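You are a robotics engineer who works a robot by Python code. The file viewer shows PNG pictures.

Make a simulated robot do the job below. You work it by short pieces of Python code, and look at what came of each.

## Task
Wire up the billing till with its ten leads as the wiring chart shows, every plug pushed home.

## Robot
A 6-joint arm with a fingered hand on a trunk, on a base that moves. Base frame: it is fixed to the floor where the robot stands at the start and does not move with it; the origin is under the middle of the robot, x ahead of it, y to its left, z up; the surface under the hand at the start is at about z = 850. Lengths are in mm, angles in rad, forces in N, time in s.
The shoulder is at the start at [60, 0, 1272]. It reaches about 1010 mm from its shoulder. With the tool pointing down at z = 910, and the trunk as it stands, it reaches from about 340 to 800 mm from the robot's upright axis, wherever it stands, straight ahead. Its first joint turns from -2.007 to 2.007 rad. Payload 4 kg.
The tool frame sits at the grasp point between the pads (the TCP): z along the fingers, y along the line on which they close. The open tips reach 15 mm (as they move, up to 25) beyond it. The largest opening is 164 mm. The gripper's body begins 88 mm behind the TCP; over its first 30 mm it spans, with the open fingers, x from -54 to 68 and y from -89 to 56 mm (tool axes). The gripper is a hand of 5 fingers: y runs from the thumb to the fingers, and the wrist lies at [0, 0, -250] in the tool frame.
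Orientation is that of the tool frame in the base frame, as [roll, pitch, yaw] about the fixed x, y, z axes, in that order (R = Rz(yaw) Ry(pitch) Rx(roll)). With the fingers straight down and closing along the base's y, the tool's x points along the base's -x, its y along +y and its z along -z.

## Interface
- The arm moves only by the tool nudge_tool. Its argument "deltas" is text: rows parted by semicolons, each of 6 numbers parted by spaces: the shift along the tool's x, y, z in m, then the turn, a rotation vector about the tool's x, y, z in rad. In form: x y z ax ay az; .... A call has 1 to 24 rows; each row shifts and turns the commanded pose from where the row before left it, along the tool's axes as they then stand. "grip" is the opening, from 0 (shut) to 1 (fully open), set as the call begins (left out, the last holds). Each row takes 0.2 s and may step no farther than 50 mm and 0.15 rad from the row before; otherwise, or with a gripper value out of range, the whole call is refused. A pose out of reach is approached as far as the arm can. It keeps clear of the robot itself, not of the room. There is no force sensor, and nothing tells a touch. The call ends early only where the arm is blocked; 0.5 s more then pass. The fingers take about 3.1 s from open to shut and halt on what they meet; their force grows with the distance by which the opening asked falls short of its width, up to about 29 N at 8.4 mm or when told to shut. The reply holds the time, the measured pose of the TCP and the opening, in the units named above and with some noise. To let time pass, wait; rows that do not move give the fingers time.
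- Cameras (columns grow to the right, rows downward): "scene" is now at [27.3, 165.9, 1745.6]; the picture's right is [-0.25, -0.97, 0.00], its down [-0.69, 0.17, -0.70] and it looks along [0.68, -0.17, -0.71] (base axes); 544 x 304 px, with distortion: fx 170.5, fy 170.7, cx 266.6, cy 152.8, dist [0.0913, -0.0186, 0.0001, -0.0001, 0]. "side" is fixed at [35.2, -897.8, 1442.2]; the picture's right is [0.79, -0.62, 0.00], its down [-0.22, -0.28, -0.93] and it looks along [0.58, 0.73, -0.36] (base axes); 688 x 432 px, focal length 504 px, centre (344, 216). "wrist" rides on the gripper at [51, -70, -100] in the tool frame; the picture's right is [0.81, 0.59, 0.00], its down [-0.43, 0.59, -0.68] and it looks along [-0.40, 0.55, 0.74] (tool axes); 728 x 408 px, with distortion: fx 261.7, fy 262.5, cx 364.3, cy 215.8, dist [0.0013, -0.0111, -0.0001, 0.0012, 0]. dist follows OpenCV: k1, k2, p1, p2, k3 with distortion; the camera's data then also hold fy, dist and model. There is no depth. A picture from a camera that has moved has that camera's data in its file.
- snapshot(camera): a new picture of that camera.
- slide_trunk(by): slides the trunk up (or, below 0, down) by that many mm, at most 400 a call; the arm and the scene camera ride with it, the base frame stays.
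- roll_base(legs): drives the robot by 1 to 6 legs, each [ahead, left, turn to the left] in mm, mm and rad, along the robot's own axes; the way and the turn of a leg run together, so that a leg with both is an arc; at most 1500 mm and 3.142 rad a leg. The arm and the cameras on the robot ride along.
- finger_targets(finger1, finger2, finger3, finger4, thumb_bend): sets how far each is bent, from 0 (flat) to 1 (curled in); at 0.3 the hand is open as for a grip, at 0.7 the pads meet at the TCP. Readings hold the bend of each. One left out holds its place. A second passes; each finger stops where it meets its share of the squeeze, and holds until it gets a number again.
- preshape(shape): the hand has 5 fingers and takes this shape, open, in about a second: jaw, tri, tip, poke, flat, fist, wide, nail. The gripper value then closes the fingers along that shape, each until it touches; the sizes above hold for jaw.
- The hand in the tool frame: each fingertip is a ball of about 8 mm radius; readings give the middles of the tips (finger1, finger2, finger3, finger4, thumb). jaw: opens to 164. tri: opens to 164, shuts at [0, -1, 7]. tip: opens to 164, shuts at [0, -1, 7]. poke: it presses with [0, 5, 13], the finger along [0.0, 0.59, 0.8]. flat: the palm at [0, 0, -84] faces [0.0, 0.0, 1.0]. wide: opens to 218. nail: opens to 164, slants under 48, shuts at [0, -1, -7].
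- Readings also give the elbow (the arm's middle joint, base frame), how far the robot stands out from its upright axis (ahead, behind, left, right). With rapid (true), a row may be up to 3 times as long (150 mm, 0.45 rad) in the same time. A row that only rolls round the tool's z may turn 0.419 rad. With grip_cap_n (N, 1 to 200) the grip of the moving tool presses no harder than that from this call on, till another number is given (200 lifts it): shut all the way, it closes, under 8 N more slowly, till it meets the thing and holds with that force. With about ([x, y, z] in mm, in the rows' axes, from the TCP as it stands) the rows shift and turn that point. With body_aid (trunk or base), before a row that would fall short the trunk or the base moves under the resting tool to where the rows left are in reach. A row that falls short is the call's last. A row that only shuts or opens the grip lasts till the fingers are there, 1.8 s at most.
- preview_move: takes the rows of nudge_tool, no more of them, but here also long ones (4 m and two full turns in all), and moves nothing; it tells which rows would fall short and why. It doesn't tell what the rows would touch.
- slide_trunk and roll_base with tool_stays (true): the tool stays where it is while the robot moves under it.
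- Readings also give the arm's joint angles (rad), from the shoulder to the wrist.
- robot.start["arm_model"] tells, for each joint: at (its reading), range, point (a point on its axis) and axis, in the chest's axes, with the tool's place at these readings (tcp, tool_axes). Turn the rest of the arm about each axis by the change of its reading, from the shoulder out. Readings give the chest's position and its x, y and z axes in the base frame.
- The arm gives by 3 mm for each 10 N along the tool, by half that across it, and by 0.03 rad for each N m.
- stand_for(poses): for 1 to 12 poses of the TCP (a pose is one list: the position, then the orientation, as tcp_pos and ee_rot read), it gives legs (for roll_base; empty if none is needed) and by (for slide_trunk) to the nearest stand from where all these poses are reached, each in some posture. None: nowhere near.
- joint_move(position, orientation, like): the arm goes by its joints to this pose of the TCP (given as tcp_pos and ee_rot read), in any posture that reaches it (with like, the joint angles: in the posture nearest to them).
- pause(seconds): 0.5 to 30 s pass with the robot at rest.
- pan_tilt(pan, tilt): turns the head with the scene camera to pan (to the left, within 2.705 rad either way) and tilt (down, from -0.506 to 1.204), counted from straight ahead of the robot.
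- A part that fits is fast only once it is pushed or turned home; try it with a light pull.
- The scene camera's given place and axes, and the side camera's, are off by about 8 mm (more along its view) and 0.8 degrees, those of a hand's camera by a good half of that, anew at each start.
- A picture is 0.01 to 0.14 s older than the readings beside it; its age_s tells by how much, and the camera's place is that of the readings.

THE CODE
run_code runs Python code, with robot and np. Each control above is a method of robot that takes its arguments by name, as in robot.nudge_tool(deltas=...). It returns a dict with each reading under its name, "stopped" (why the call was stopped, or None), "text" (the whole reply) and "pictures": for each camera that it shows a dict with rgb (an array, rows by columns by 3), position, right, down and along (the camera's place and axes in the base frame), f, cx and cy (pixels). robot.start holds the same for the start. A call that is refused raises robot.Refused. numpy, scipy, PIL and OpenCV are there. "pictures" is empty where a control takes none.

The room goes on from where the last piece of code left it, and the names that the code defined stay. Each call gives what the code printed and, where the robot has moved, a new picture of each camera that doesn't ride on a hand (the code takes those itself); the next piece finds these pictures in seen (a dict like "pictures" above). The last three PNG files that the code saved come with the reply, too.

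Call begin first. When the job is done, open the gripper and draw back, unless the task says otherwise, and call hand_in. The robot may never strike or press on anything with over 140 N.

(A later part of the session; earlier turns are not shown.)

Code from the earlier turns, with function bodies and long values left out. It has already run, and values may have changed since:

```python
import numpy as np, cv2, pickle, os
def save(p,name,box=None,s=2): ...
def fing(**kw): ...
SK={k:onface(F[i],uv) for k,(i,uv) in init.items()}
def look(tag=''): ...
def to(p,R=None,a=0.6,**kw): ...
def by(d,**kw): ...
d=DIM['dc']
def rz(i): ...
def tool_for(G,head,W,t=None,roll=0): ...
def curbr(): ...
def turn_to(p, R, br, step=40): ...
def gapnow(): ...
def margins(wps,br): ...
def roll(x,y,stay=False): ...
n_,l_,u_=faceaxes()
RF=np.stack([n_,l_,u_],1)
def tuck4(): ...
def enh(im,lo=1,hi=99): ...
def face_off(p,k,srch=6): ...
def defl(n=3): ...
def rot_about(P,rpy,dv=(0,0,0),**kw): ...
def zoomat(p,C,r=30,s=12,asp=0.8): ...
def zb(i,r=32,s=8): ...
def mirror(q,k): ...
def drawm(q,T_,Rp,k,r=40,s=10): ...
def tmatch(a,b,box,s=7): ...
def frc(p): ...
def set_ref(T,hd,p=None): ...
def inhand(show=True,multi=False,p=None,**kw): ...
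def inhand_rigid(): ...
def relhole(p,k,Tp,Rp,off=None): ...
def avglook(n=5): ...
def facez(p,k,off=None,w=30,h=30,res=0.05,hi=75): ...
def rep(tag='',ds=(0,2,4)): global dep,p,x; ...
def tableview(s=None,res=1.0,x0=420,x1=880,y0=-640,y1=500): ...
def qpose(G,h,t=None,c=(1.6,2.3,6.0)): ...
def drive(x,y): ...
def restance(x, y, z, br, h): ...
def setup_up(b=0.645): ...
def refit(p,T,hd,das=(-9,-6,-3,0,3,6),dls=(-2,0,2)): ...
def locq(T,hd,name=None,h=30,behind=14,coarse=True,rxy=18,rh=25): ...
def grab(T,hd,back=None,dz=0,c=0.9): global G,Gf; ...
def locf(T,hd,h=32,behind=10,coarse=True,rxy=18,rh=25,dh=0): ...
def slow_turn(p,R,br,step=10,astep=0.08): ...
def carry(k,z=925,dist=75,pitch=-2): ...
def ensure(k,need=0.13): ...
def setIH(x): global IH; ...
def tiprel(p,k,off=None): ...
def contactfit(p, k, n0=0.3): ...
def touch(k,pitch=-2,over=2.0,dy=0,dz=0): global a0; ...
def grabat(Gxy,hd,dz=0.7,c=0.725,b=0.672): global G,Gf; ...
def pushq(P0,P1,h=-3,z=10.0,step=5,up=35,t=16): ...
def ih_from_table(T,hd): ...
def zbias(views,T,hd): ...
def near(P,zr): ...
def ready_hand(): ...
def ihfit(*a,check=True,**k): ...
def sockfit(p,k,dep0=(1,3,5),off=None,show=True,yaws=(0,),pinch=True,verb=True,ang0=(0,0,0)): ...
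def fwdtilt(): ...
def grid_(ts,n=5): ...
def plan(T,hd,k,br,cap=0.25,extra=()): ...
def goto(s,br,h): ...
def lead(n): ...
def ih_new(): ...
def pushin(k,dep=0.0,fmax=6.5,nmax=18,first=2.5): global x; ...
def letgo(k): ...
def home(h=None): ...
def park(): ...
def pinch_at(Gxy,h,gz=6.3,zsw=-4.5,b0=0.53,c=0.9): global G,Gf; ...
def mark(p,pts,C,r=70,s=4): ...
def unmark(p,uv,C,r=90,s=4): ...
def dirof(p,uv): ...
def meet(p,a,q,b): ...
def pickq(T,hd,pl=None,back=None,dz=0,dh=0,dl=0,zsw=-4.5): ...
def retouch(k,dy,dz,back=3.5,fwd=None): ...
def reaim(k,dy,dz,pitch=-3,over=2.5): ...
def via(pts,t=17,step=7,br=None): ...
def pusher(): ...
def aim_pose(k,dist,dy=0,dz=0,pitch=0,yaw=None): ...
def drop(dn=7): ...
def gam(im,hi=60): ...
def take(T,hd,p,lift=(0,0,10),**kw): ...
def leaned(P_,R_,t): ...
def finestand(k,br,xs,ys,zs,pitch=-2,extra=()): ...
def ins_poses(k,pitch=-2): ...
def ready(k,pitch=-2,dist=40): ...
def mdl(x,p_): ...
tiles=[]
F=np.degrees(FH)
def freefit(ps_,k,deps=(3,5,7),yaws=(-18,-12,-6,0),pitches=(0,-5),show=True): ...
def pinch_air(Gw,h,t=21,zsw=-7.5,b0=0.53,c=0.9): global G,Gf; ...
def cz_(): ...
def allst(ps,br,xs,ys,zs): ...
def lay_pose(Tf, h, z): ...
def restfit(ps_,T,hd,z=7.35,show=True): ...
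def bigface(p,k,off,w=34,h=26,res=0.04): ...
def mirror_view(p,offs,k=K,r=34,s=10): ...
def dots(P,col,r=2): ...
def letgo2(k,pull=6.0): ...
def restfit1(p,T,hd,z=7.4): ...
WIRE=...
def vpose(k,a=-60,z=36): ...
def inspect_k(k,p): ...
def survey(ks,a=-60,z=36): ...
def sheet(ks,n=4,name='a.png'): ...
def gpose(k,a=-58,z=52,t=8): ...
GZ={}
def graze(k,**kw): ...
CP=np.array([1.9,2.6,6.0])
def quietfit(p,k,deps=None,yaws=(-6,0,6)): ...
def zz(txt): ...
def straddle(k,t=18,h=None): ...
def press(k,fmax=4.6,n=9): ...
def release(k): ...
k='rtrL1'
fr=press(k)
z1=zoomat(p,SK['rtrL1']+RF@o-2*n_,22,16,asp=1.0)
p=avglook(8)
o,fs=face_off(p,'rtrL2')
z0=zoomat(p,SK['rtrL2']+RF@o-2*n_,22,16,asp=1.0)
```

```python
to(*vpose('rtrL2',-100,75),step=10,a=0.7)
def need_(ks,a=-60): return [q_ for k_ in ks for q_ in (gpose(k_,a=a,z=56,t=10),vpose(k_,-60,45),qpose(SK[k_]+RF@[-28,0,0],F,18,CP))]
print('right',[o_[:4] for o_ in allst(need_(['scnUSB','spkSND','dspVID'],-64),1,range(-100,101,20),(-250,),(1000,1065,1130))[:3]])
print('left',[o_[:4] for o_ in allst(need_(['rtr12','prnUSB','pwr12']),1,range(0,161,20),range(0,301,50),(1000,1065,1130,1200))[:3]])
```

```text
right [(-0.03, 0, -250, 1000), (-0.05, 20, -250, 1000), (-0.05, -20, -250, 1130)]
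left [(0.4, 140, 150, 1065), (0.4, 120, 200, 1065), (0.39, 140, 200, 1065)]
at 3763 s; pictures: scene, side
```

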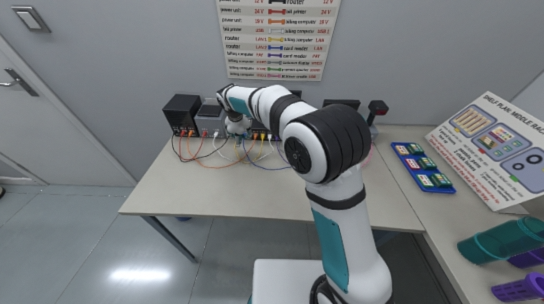

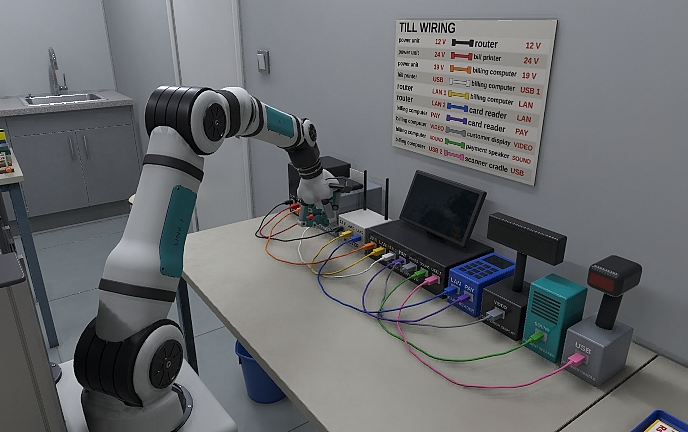

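```python
to(*vpose('cmpU2',-130,100),step=18,a=0.7)
roll(10,-246,stay=True)
for k_ in ('dspVID','spkSND','scnUSB'):
    print(k_,[(dh,margins([tool_for(SK[k_]+RF@[-58,0,56],F+dh,7,t=10),tool_for(SK[k_]+RF@[-52,0,38],F+dh,7,t=17)],1)) for dh in (0,-5,-10)])
im=robot.snapshot(camera='side')['pictures']['side']['rgb']; save(cv2.resize(im[190:400,470:688],None,fx=4,fy=4,interpolation=cv2.INTER_CUBIC),'a.png',s=1)
```

```text
base [10.8, -249.5, 0.004] tcp [700.7, -222.3, 994.7] q [-0.049, 0.309, 0.0, 1.597, -0.047, 0.873, -2.396] []
dspVID [(0, [0.2, 0.26]), (-5, [0.21, 0.37]), (-10, [0.21, 0.4])]
spkSND [(0, [0.13, 0.11]), (-5, [0.14, 0.22]), (-10, [0.14, 0.32])]
scnUSB [(0, [-0.0, 0.0]), (-5, [0.01, 0.1]), (-10, [0.02, 0.2])]
at 3769 s; pictures: scene, side, a.png
```

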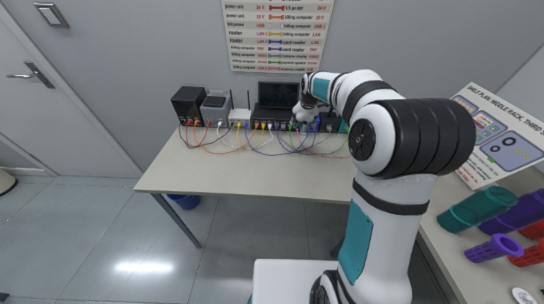

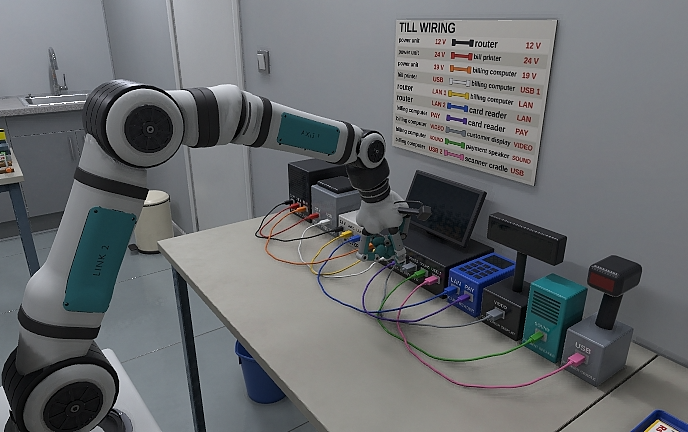

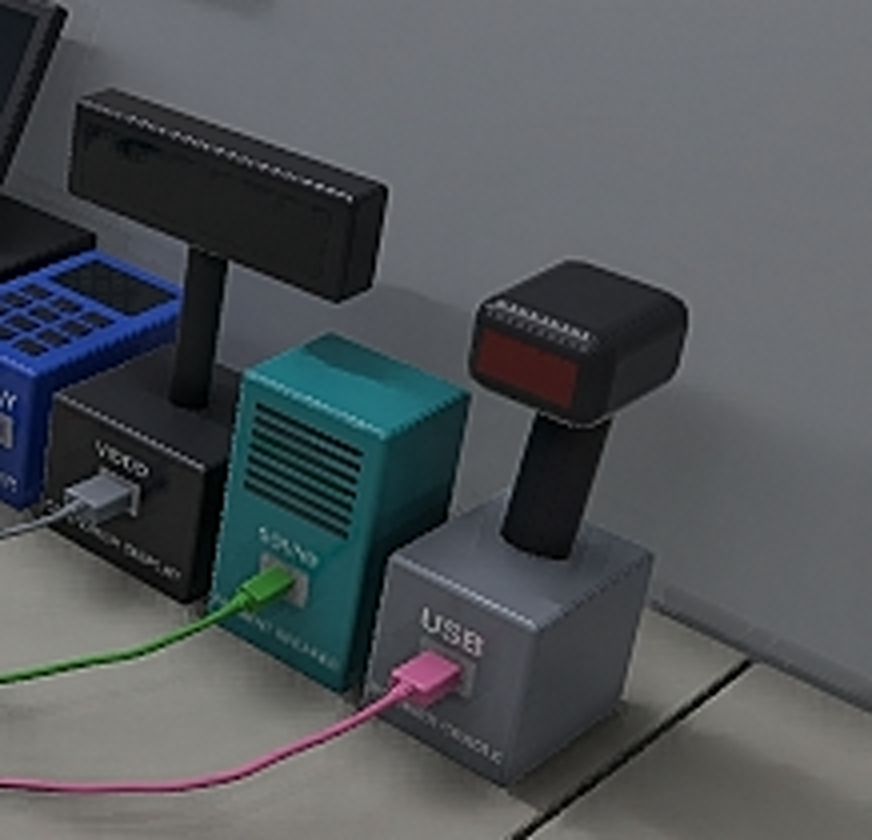

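```python
def closeview(k,pose_,r=24,s=11):
    to(*pose_,step=10,a=0.7); p=avglook(6); lead(WIRE[k]); o,fs=face_off(p,k)
    z=np.ascontiguousarray(zoomat(p,SK[k]+RF@o-3*n_,r,s,asp=1.0)); cv2.putText(z,k,(5,20),0,0.7,(255,0,0),2); GZ[k]=z; print(k,((p['position']-SK[k])@RF).round(0),fs,end=' '); quietfit(p,k)
to(*tool_for(SK['dspVID']+RF@[-85,0,65],F,7,t=17),step=15,a=0.7)
closeview('dspVID',tool_for(SK['dspVID']+RF@[-56,0,46],F,7,t=12))
to(*tool_for(SK['spkSND']+RF@[-70,0,46],F-2,7,t=17),step=10,a=0.7)
closeview('spkSND',tool_for(SK['spkSND']+RF@[-54,0,38],F-1,7,t=16))
to(*tool_for(SK['scnUSB']+RF@[-70,0,42],F-5,7,t=18),step=10,a=0.7)
closeview('scnUSB',tool_for(SK['scnUSB']+RF@[-50,0,36],F-4,7,t=17))
save(np.hstack([GZ[k_] for k_ in ('dspVID','spkSND','scnUSB')]),'a.png',s=1)
```

```text
dspVID [-44. -76. 142.] 0.68 gap 0.9 yz [ 0.3 -0.1] rpy [-4.5 -1.7 -2.9] tips [[-50.3, -22.8, 31.0], [-51.6, 8.9, 32.8]] defl [ 0.5 -0.2 -1.1]
spkSND [-51. -76. 137.] 0.73 gap -1.6 yz [ 0.1 -0.3] rpy [ 10.  -19.2 -11.7] tips [[-35.7, -22.4, 48.9], [-41.1, 8.7, 44.6]] defl [ 0.3 -0.1 -0.4]
scnUSB [-53. -76. 136.] 0.83 gap 1.2 yz [-0.6  0.7] rpy [-2.3  1.3 -0.8] tips [[-46.8, -18.9, 20.9], [-44.7, 12.9, 21.7]] defl [ 0.1 -0.1 -0.2]
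at 3781 s; pictures: scene, side, a.png
```

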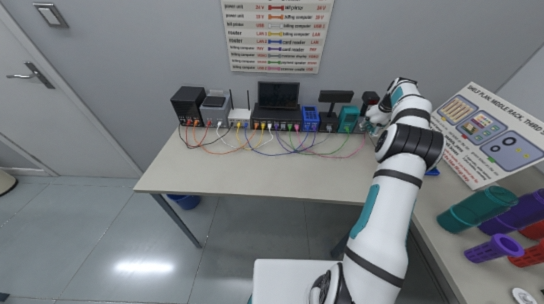

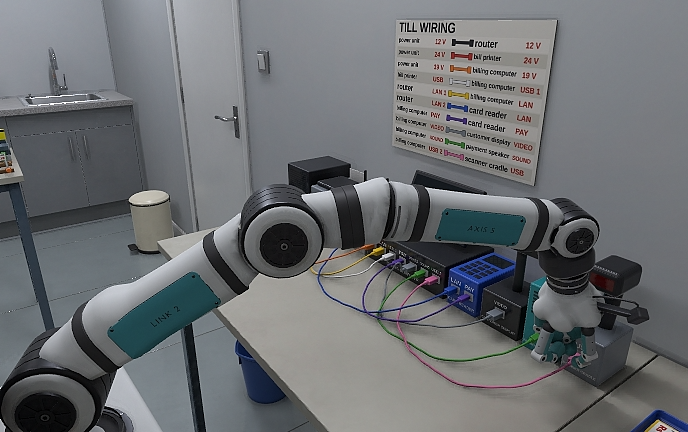

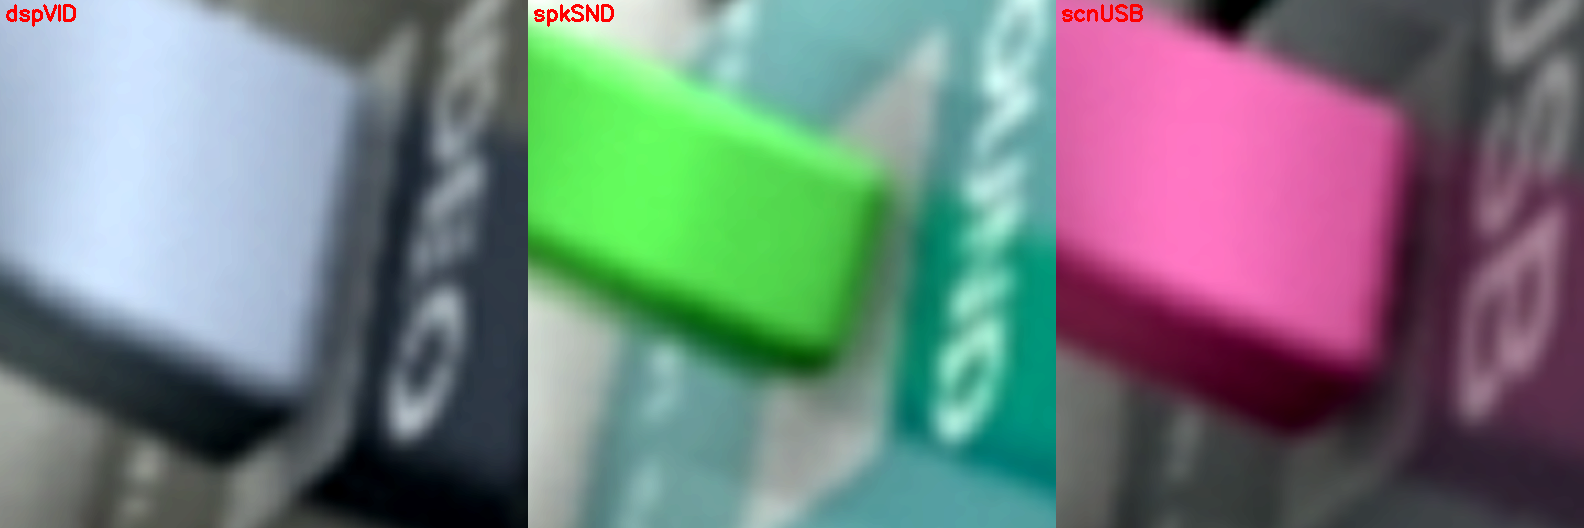

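```python
k='scnUSB'; before=GZ[k].copy(); vp=tool_for(SK[k]+RF@[-50,0,36],F-4,7,t=17)
z0=straddle(k,t=20,h=F-6); fr=press(k); save(np.hstack([z0]+fr),'b.png',s=1)
```

```text
margins [0.1, 0.11, 0.12]
gap 1.1 yz [-0.4  0.6] rpy [-2.9  1.5 -0.9] tips [[-39.0, -17.2, 14.9], [-35.6, 14.4, 16.0]] defl [1.2 0.3 0.5]
gap 1.2 yz [-0.9  0.7] rpy [-2.1  1.3 -1.2] tips [[-37.8, -15.7, -2.4], [-34.7, 15.9, -1.8]] defl [-1.1  0.7 -0.1]
tips centre [-37.5   0.   -0.4] span 31.8
span 15.1
5 [-6.5 -1.1 -2.1] 16.3
gap 0.4 yz [-0.   0.3] rpy [-2.4 -2.3  0.4] tips [[-34.9, -7.9, 0.5], [-33.7, 8.3, -0.6]] defl [-6.6 -1.1 -2.1]
gap 0.4 yz [-0.2  0.5] rpy [-1.9 -1.8  0.3] tips [[-31.6, -9.6, 3.0], [-33.1, 8.2, 1.2]] defl [-8.2 -2.3 -1.4]
gap 0.4 yz [-0.3  0.4] rpy [-1.  -1.2  0.5] tips [[-31.5, -9.5, 3.0], [-33.0, 8.3, 0.8]] defl [-8.4 -0.5 -1.3]
gap 0.2 yz [-0.2  0.4] rpy [-1.5 -2.1  0.2] tips [[-31.6, -9.8, 3.3], [-33.2, 8.0, 1.4]] defl [-8.9 -1.5 -1.4]
at 3793 s; pictures: scene, side, b.png
```

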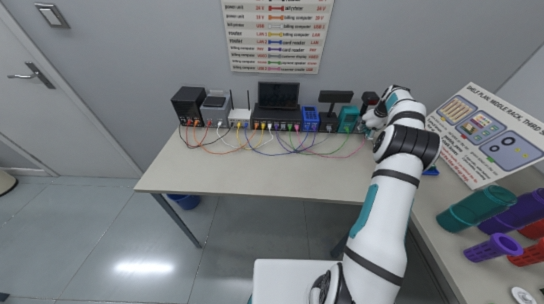

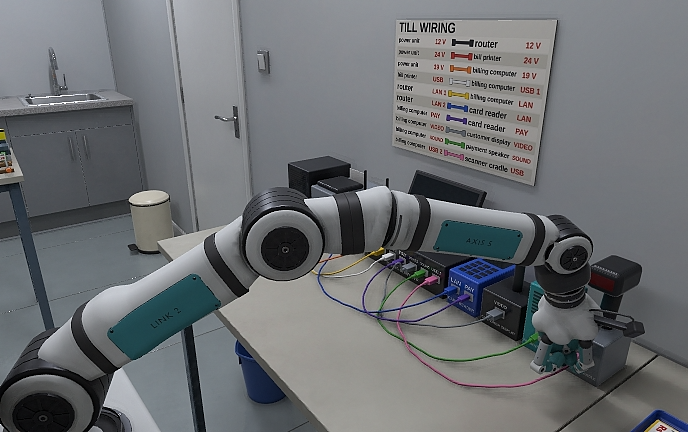

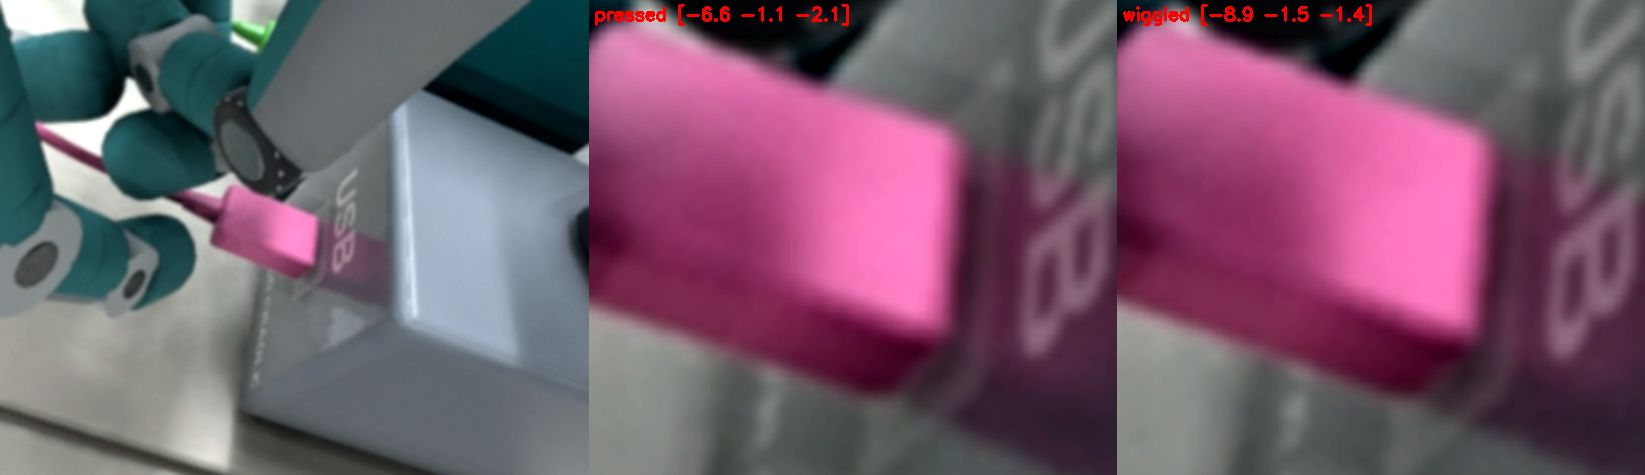

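```python
by(-5.0*n_,step=2,a=0,tol=16); release(k)
closeview(k,vp); save(np.hstack([before,GZ[k]]),'a.png',s=1.3)
```

```text
span 31.4
scnUSB [-54. -74. 136.] 0.82 gap 0.7 yz [-0.2  0.5] rpy [-1.8  1.   0.7] tips [[-49.3, -16.5, 22.4], [-46.1, 14.6, 23.6]] defl [-0.2  0.3 -0.1]
at 3800 s; pictures: scene, side, a.png
```

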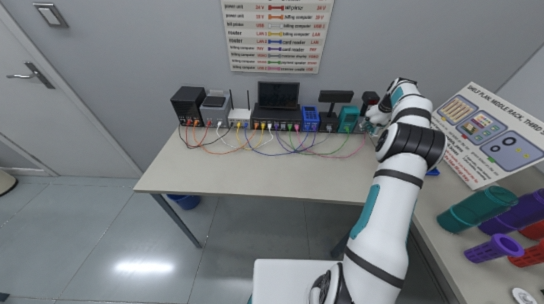

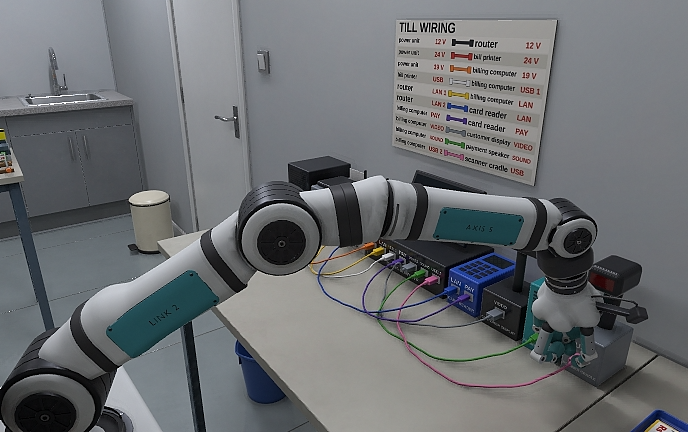

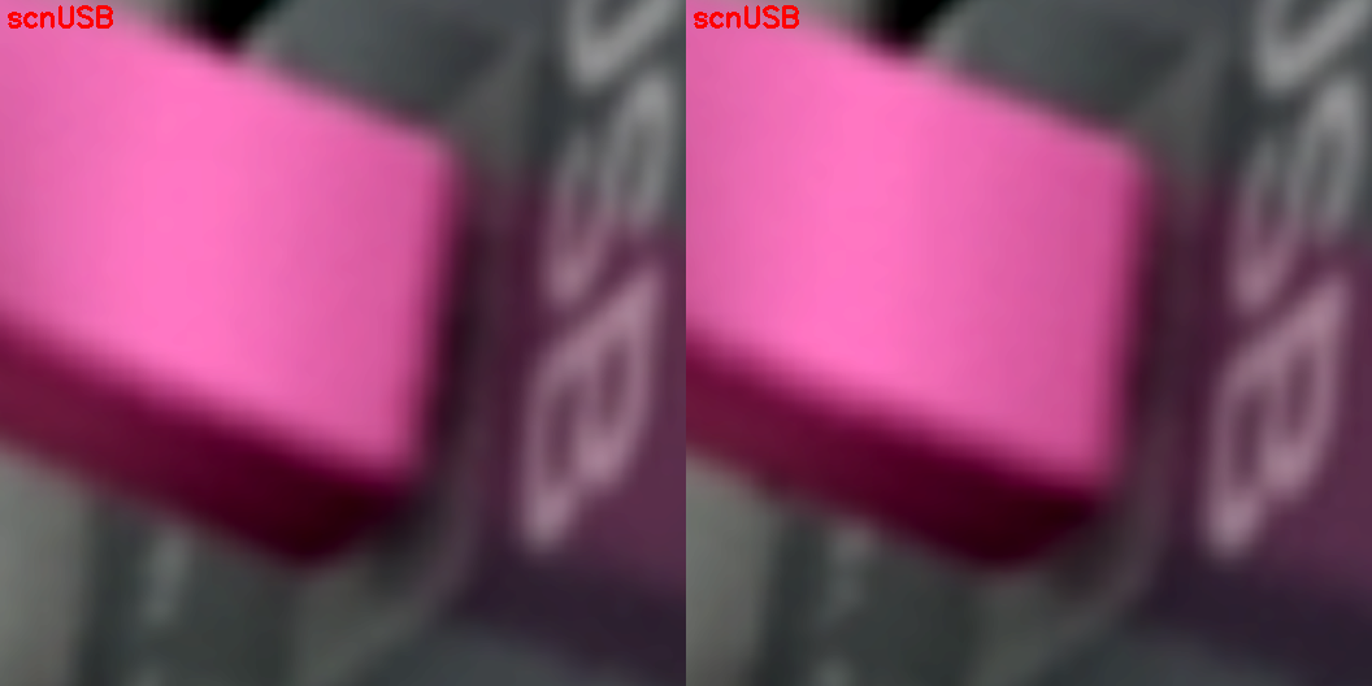

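```python
def press(k,fmax=4.2,n=9,wig=True):
    fing(finger1=0.72,finger3=0.72); sp=round(gapnow(),1)
    for i in range(n):
        by(1.3*n_,step=1.0,a=0,tol=16); e=defl(2)[0]
        if -e[0]>fmax or gapnow()>21: break
    print('span',sp,i,e,round(gapnow(),1))
    if wig:
        for dy in (0.9,-1.8,0.9): by(RF@np.array([0.2,dy,0]),step=0.8,a=0,tol=16)
    p=look(); quietfit(p,k); return [zz('pressed')]
def release(k):
    e=defl(2)[0]; by(-(max(0,-e[0]-1.0))*n_,step=2,a=0,tol=16); fing(finger1=0.668,finger3=0.664); by(RF@np.array([-5,0,20]),step=4,a=0.3); by(RF@np.array([-8,0,22]),step=6,a=0.5)
to(*tool_for(SK['scnUSB']+RF@[-75,0,48],F-5,7,t=19),step=10,a=0.7)
rows=[]
for k,vp,h_ in (('spkSND',tool_for(SK['spkSND']+RF@[-54,0,38],F-1,7,t=16),F-3),('dspVID',tool_for(SK['dspVID']+RF@[-56,0,46],F,7,t=12),F)):
    before=GZ[k].copy(); to(*qpose(SK[k]+RF@[-75,0,48],h_,20,CP),step=10,a=0.7)
    z0=straddle(k,t=20,h=h_); fr=press(k); release(k); closeview(k,vp); rows.append(np.hstack([before,cv2.resize(fr[0],(587,528)),GZ[k]]))
    to(*qpose(SK[k]+RF@[-75,0,50],h_,20,CP),step=10,a=0.7)
save(np.vstack(rows),'a.png',s=0.95)
```

```text
margins [0.15, 0.16, 0.17]
gap 3.8 yz [0.4 0.5] rpy [ 4.2 13.3 11.9] tips [[-42.4, -5.2, 3.9], [-34.1, 25.0, 4.1]] defl [ 0.4  0.1 -0.1]
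gap -0.5 yz [-0.2 -0.4] rpy [  6.2 -12.5  -9.3] tips [[-36.6, -23.0, 12.7], [-39.3, 8.1, 10.4]] defl [-0.4  0.6 -1.5]
tips centre [-39.3  -0.1  -1.2] span 31.3
span 17.4 5 [-5.  -0.2  1.1] 16.5
gap -1.9 yz [-0.2 -0.4] rpy [  6.3 -12.7  -9.3] tips [[-29.6, -16.2, 13.0], [-32.6, 1.1, 11.4]] defl [-6.2 -0.2 -1.3]
spkSND [-53. -75. 137.] 0.74 gap -2.1 yz [ 0.2 -0.3] rpy [ 10.2 -15.5  -8.9] tips [[-40.3, -19.6, 46.6], [-45.6, 9.9, 41.4]] defl [-0.1  0.2 -0.3]
margins [0.24, 0.25, 0.25]
gap 0.7 yz [0. 0.] rpy [-4.9 -1.7 -2.7] tips [[-36.0, -19.1, 15.7], [-38.6, 11.2, 16.8]] defl [ 0.8  1.  -0.7]
gap 0.6 yz [ 0.1 -0.3] rpy [-3.1  0.1 -2.4] tips [[-35.5, -18.3, -0.4], [-37.9, 12.0, -0.2]] defl [ 0.9 -0.9 -0.7]
tips centre [-37.4  -1.1  -0.3] span 30.4
span 16.1 7 [-8.3 -2.1 -3. ] 17.0
gap 0.5 yz [-0.2 -0.3] rpy [-3.8  0.3 -0.4] tips [[-31.3, -8.5, -1.5], [-31.2, 8.1, -0.9]] defl [-8.5 -2.  -3.2]
dspVID [-45. -77. 146.] 0.66 gap 0.5 yz [ 0.3 -0.4] rpy [-3.9 -3.3 -1.6] tips [[-51.6, -22.7, 38.2], [-51.4, 9.0, 39.3]] defl [ 0.1 -0.4  0.1]
at 3844 s; pictures: scene, side, a.png
```

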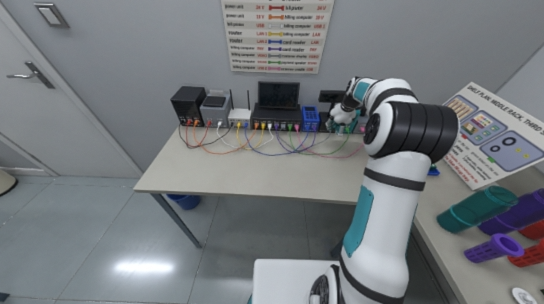

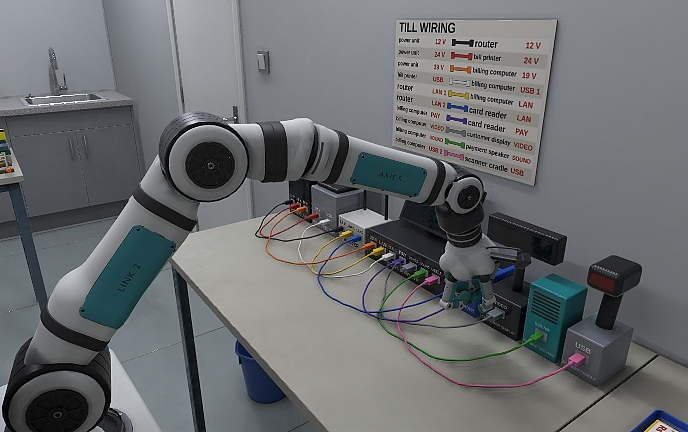

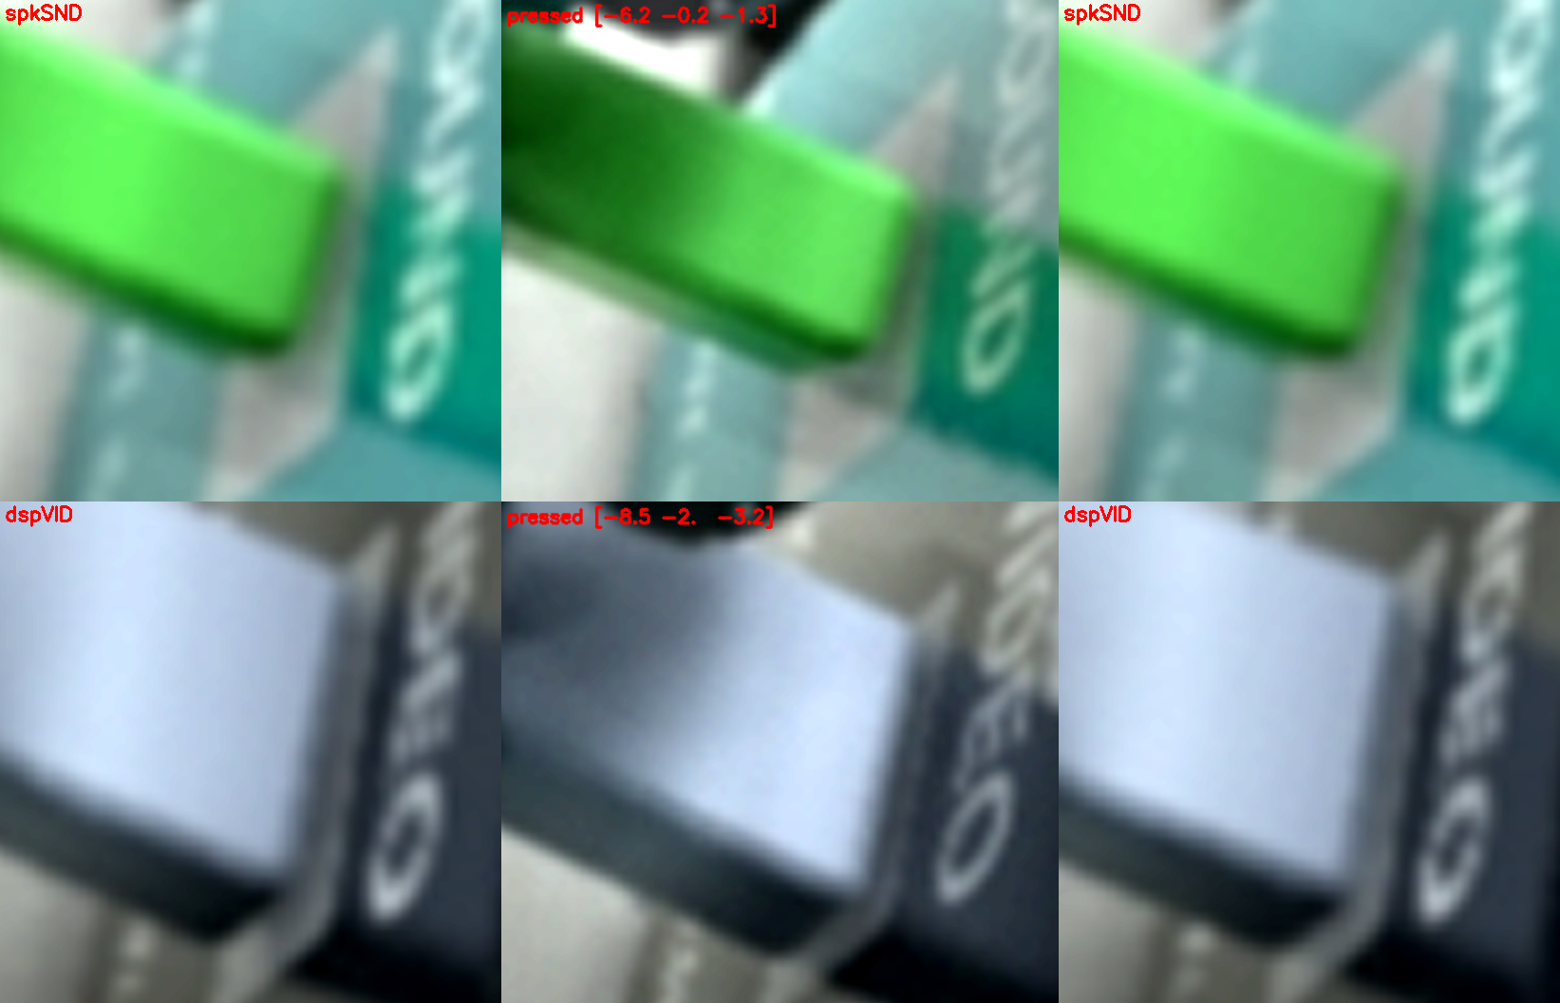

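```python
to(*vpose('dspVID',-120,100),step=15,a=0.7)
restance(120,190,1065,1,-30)
ks=['rtr12','prnUSB','prn24','pwr19','pwr24','pwr12']
print([(k_,margins([vpose(k_,-60,42),gpose(k_,a=-62,z=50,t=12)],1)) for k_ in ks])
turn_to(*vpose('rtr12',-110,100),1); to(*vpose('rtr12',-80,60),step=12,a=0.7)
survey(ks,z=42); sheet(ks,n=3)
```

```text
chest [  14.2 -247.7 1063.9] []
base [121.4, 189.3, 0.008]
[662.5, 189.1, 1057.7] [-0.056, -0.005, 0.0, 1.967, -0.166, 0.979, -1.854]
[('rtr12', [0.42, 0.44]), ('prnUSB', [0.43, 0.58]), ('prn24', [0.45, 0.57]), ('pwr19', [0.5, 0.54]), ('pwr24', [0.54, 0.51]), ('pwr12', [0.58, 0.48])]
rtr12 ('black', -1.1, [-6.0, -5.0], [0.2, -0.2], 0.86)
prnUSB ('white', 1.0, [1.0, -1.0], [-0.4, 0.7], 0.86)
prn24 ('red', -0.2, [-2.0, -1.0], [0.3, 0.1], 0.86)
pwr19 ('orange', 0.1, [-1.0, -0.0], [-0.0, -0.0], 0.77)
pwr24 ('red', 0.2, [-8.0, -0.0], [0.6, -0.0], 0.77)
pwr12 ('black', -0.8, [-5.0, -3.0], [0.2, -0.1], 0.81)
at 3867 s; pictures: scene, side, a.png
```

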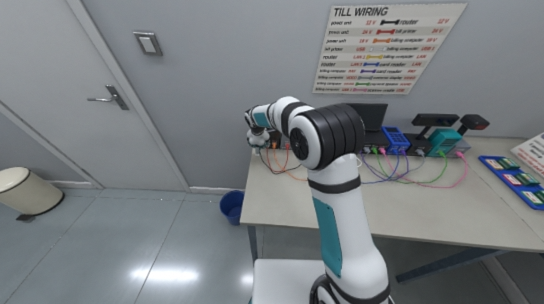

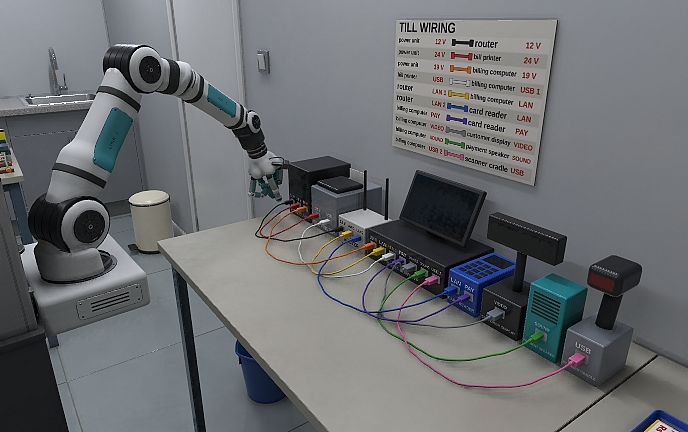

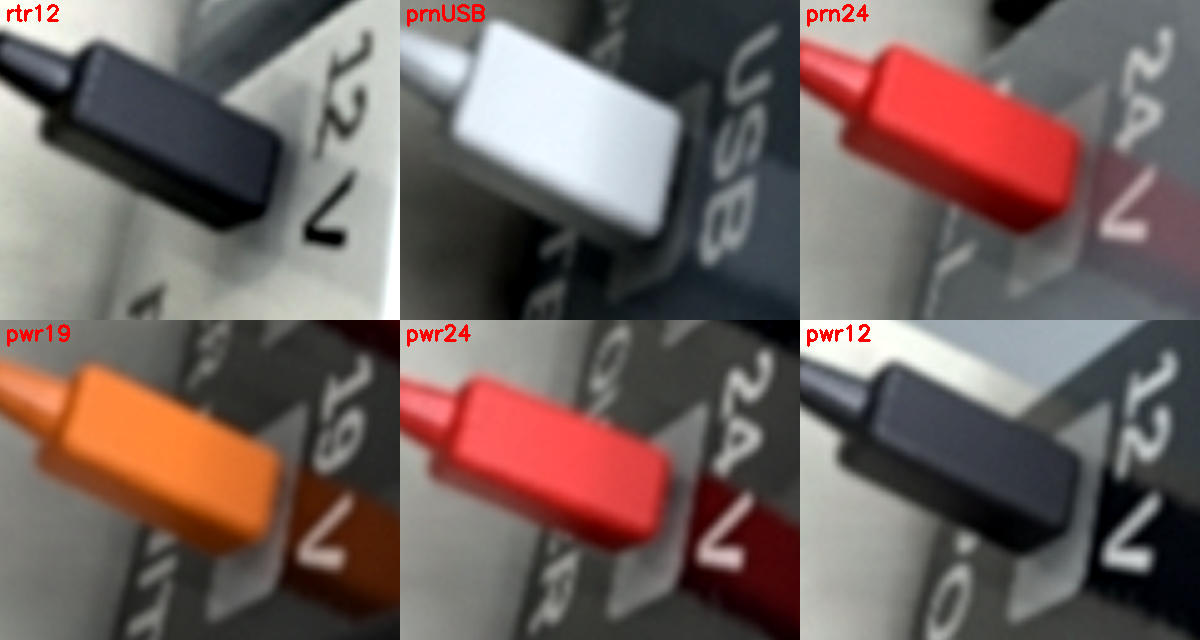

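```python
for k_ in ks[::-1]: closeview(k_,gpose(k_,a=-56,z=46,t=12))
save(np.vstack([np.hstack([GZ[k_] for k_ in ks[:3]]),np.hstack([GZ[k_] for k_ in ks[3:]])]),'a.png',s=0.95)
```

```text
pwr12 [-46. -75. 148.] 0.75 gap 0.1 yz [ 0.1 -0.1] rpy [-4.7 -1.9 -1.3] tips [[-54.6, -21.9, 36.9], [-54.0, 9.8, 38.3]] defl [0.  0.2 0.6]
pwr24 [-46. -74. 144.] 0.7 gap -0.1 yz [ 0.8 -0.2] rpy [  0.7 -12.3  -1.9] tips [[-46.6, -17.9, 46.8], [-46.5, 13.8, 45.2]] defl [ 0.2  0.5 -0.4]
pwr19 [-46. -77. 144.] 0.67 gap 0.0 yz [ 0.1 -0.1] rpy [ 0.2 -2.5 -0.8] tips [[-54.3, -20.2, 36.2], [-53.7, 11.5, 34.9]] defl [-0.  -0.6 -0.4]
prn24 [-44. -74. 146.] 0.81 gap -0.3 yz [ 0.4 -0.2] rpy [-3.6 -3.9 -1.4] tips [[-52.3, -20.4, 38.1], [-52.1, 11.3, 38.9]] defl [0.4 0.4 0. ]
prnUSB [-45. -76. 145.] 0.66 gap 0.7 yz [-0.4  0.3] rpy [ 0.9  0.1 -1.2] tips [[-54.6, -18.6, 34.2], [-53.9, 13.2, 32.5]] defl [ 0.1 -0.4 -0.2]
rtr12 [-47. -77. 147.] 0.77 gap 0.2 yz [ 0.2 -0.1] rpy [-3.6 -9.  -5.7] tips [[-48.4, -28.3, 44.1], [-50.5, 3.4, 45.1]] defl [-0.3 -0.5  0.4]
at 3877 s; pictures: scene, side, a.png
```

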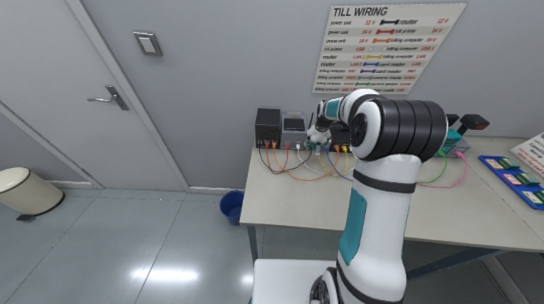

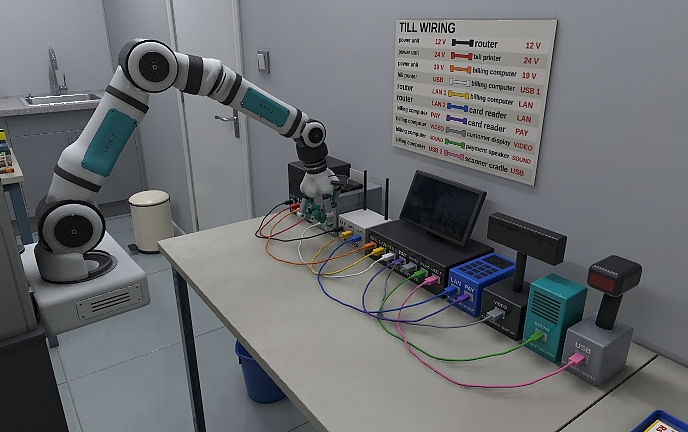

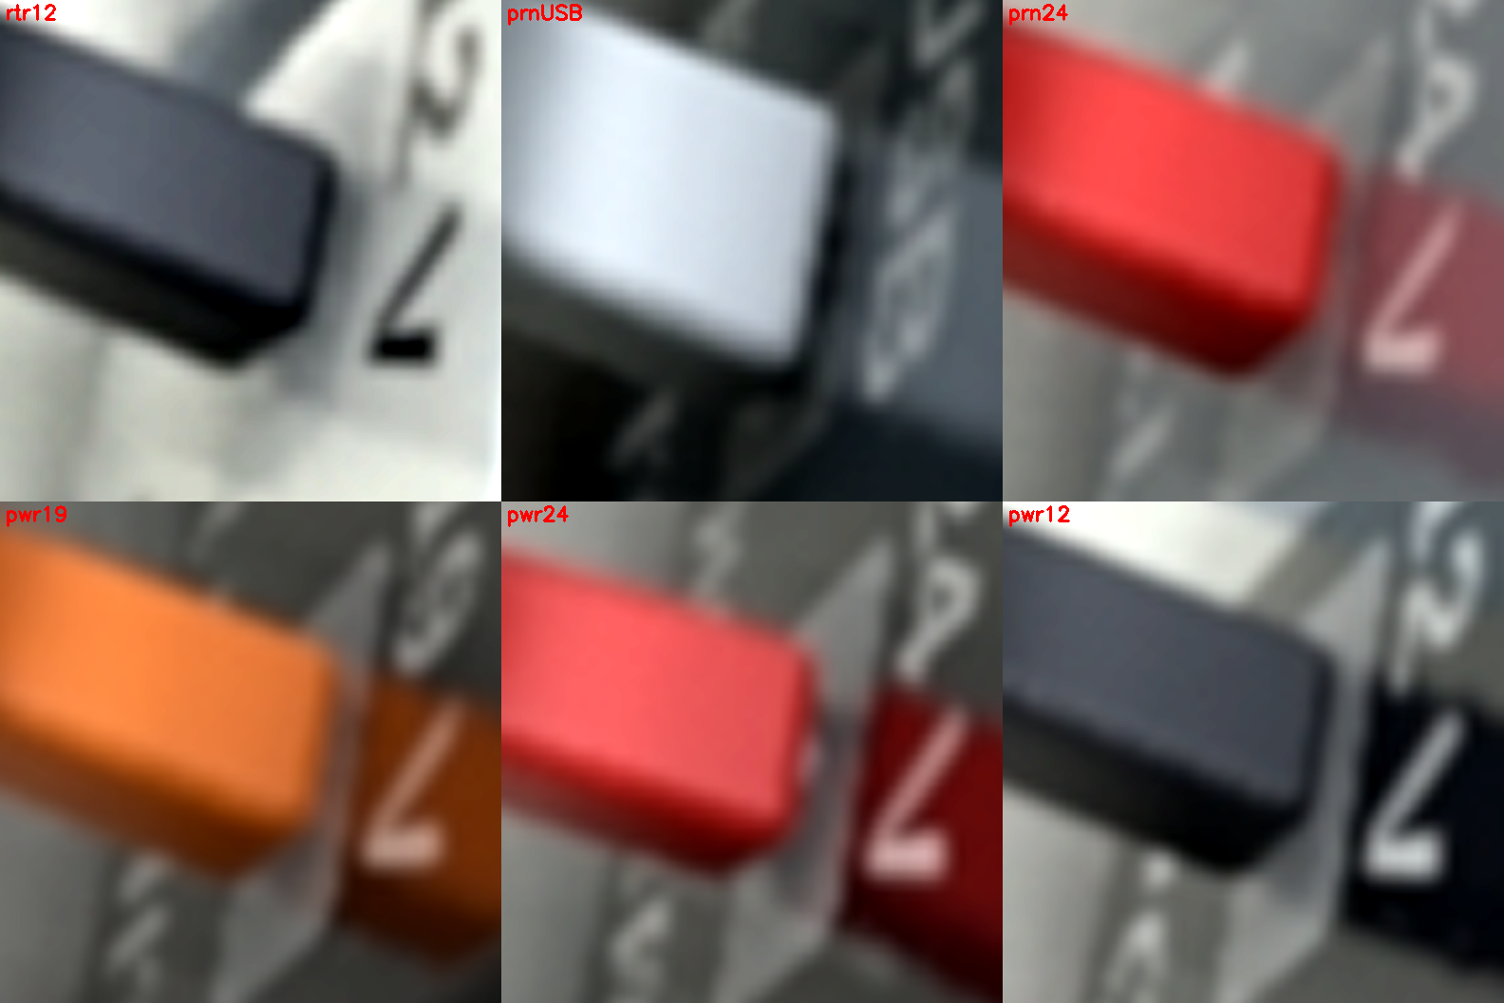

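```python
def straddle(k,t=20,h=None,dz=0.0):
    h=F if h is None else h; lead(WIRE[k])
    ps_=[qpose(SK[k]+RF@[-62,0,45],h,t,CP),qpose(SK[k]+RF@[-40,0,18],h,t,CP),qpose(SK[k]+RF@[-26,0,0],h,t,CP)]; m=margins(ps_,curbr()); print('margins',m); assert min(m)>0.04
    to(*ps_[0],step=10,a=0.7)
    if not 27<gapnow()<33: fing(finger1=0.64,finger3=0.64); fing(finger1=0.668,finger3=0.664)
    to(*ps_[1],step=5,a=0.5)
    p=avglook(3); x,T_,Rp,q=quietfit(p,k); w=q['tcp']-p['tcp']
    to(*qpose(SK[k]+RF@[-(d['L']+10.5),0,1.0+dz]-w,h,t,CP),step=3,a=0)
    p=avglook(3); x,T_,Rp,q=quietfit(p,k); tt=(q['tcp']+q['tips']@q['R'].T-SK[k])@RF; c=(tt[0]+tt[2])/2; print('tips centre',c.round(1),'span',round(gapnow(),1))
    if abs(c[1])>0.8: by(RF@np.array([0,-0.7*c[1],0]),step=1.5,a=0)
    return cv2.resize(enh(p['rgb'][110:360,250:560]),(589,475))
k='pwr24'; to(*vpose('rtr12',-80,60),step=10,a=0.7); to(*vpose(k,-80,55),step=15,a=0.7)
z0=straddle(k,dz=-4.5); save(np.hstack([z0,cv2.resize(tiles[-1],(678,475))]),'a.png',s=1.2)
```

```text
margins [0.59, 0.55, 0.54]
gap 0.2 yz [ 0.6 -0. ] rpy [ 0.4 -9.5 -0.9] tips [[-36.6, -16.0, 26.8], [-36.1, 15.7, 25.4]] defl [0.8 1.4 0.9]
gap 0.9 yz [0.3 0.1] rpy [ 1.3 -3.3  1.5] tips [[-39.3, -16.2, -1.4], [-37.1, 15.4, -3.4]] defl [ 1.3 -1.7 -0.8]
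tips centre [-38.9  -1.3  -5. ] span 31.8
at 3887 s; pictures: scene, side, a.png
```

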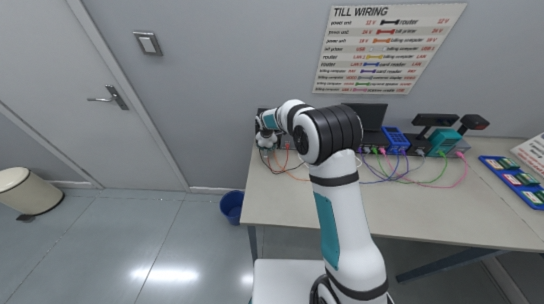

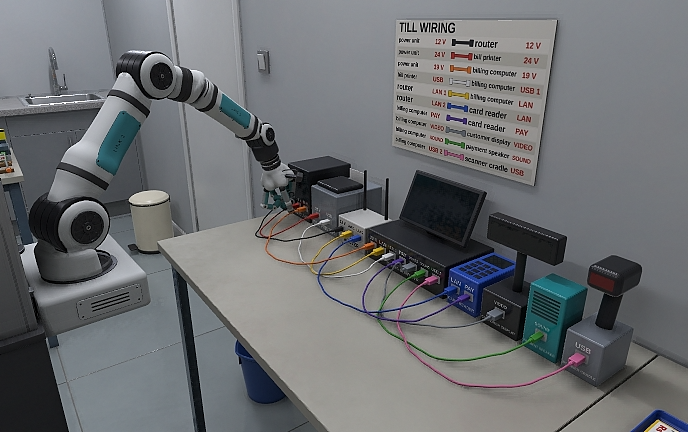

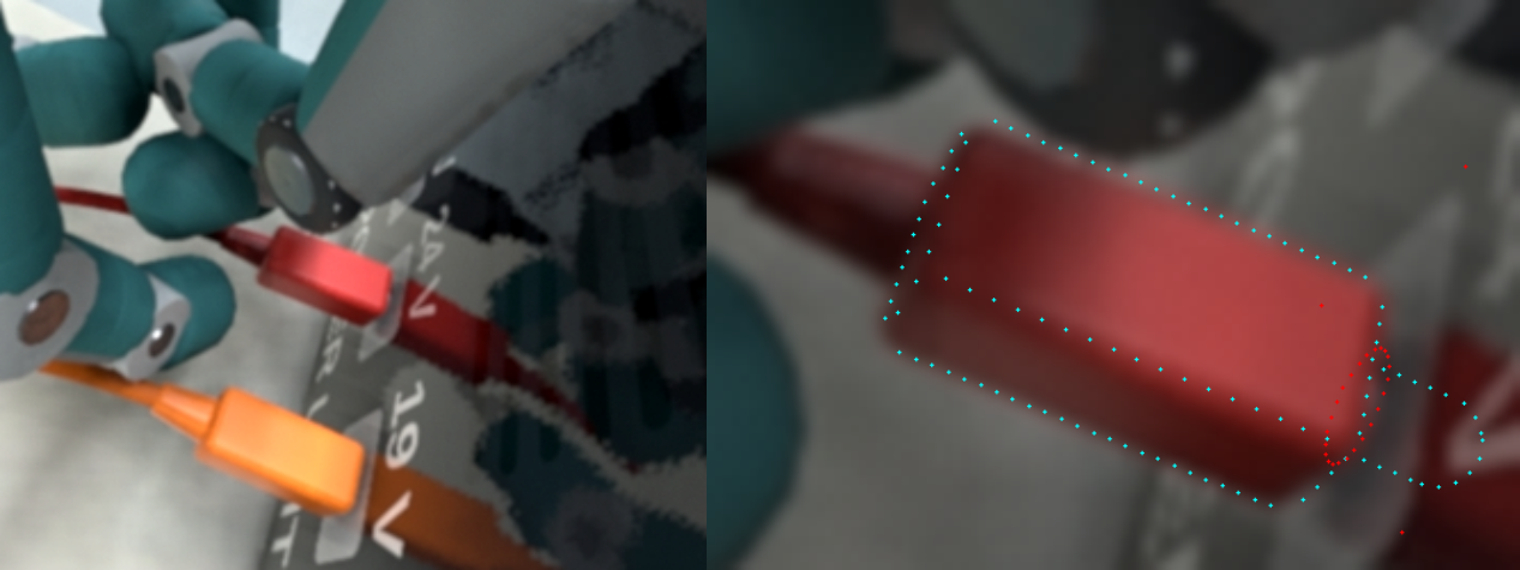

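```python
by(RF@np.array([0.5,0,1.5]),step=1.5,a=0); fing(finger1=0.72,finger3=0.72); print(round(gapnow(),1),rz(0),rz(2))
def wide(txt):
    p=avglook(3); o,fs=face_off(p,k); z=np.ascontiguousarray(zoomat(p,SK[k]+RF@o,66,4,asp=0.8)); cv2.putText(z,txt+' '+str(defl(2)[0]),(5,20),0,0.6,(255,0,0),2); quietfit(p,k); return z
fr=[wide('closed')]
by(RF@np.array([2.5,0,1.6]),step=1.0,a=0,tol=16); fr.append(wide('1'))
by(RF@np.array([2.5,0,1.6]),step=1.0,a=0,tol=16); fr.append(wide('2'))
save(np.hstack(fr),'a.png',s=1)
```

```text
17.0 (9.2, -0.4, 6.8) (8.3, 0.9, 6.3)
gap 1.0 yz [ 0.2 -0. ] rpy [ 0.7 -2.5 -1.6] tips [[-35.5, -10.2, -0.9], [-35.3, 6.9, -0.5]] defl [-0.4 -1.4 -0.9]
gap 0.4 yz [ 0.6 -0. ] rpy [ 0.9 -5.9 -3.3] tips [[-34.0, -10.9, 1.7], [-36.1, 6.5, 2.4]] defl [-0.2 -0.3 -1.2]
gap 0.6 yz [ 0.1 -0.3] rpy [ 1.  -3.7 -3.9] tips [[-35.4, -10.1, 0.7], [-35.6, 6.3, 1.0]] defl [-2.9 -0.4 -2.4]
at 3890 s; pictures: scene, side, a.png
```

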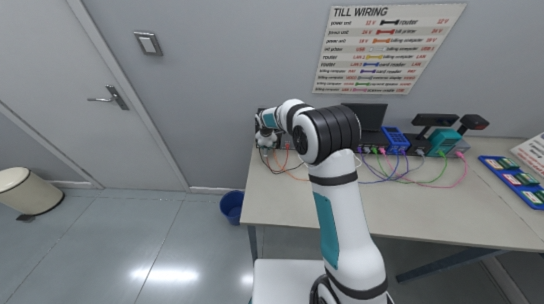

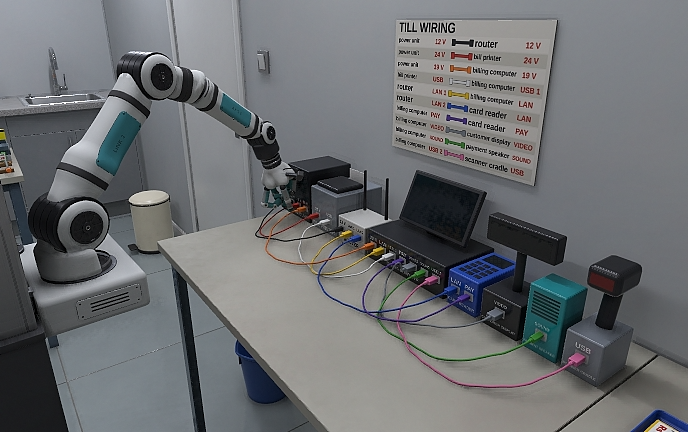

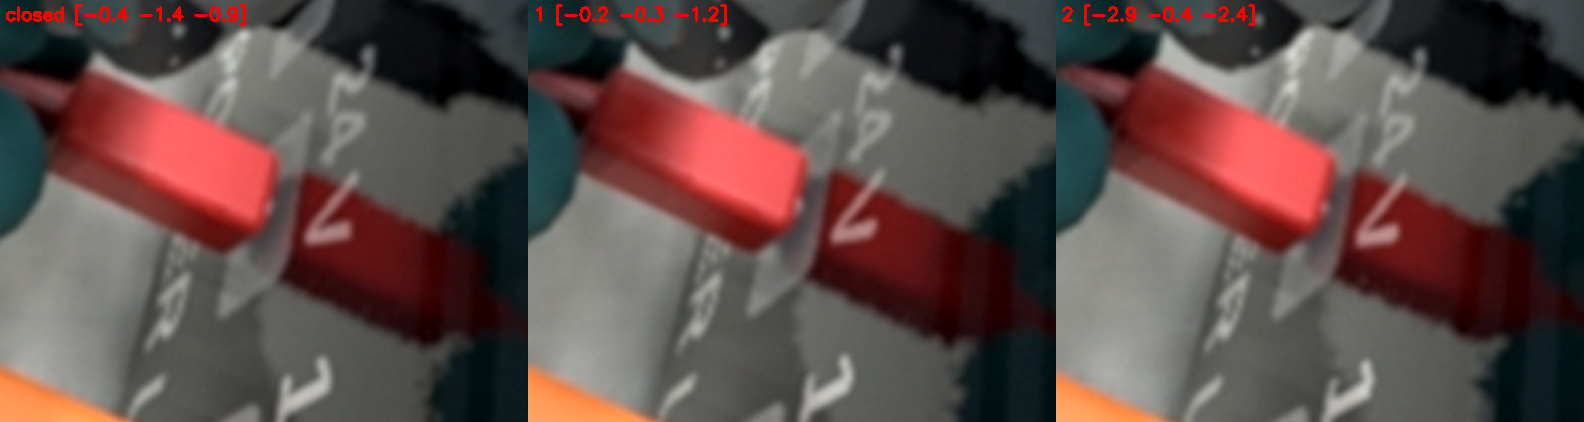

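```python
fr=[]
for dv in ([1.3,-1.4,-0.3],[1.3,-1.0,-0.3],[1.3,0,0]):
    by(RF@np.array(dv),step=0.9,a=0,tol=16); fr.append(wide('s'))
    if -defl(2)[0][0]>6.5: break
print(round(gapnow(),1)); save(np.hstack(fr),'a.png',s=1)
```

```text
gap -0.1 yz [0.7 0.2] rpy [ 1.2 -4.1 -0.6] tips [[-36.0, -10.7, 2.0], [-35.2, 5.7, 2.2]] defl [-2.1 -2.1 -0.4]
gap -0.5 yz [ 0.6 -0. ] rpy [ 0.8 -4.9 -0.5] tips [[-34.8, -10.5, 1.9], [-34.5, 5.0, 1.8]] defl [-2.6 -1.2 -1.3]
gap -0.3 yz [ 0.5 -0.1] rpy [ 1.7 -3.5  0.3] tips [[-30.4, -10.9, 1.9], [-31.3, 6.7, 2.0]] defl [-2.7 -0.7 -1.4]
17.6
at 3893 s; pictures: scene, side, a.png
```

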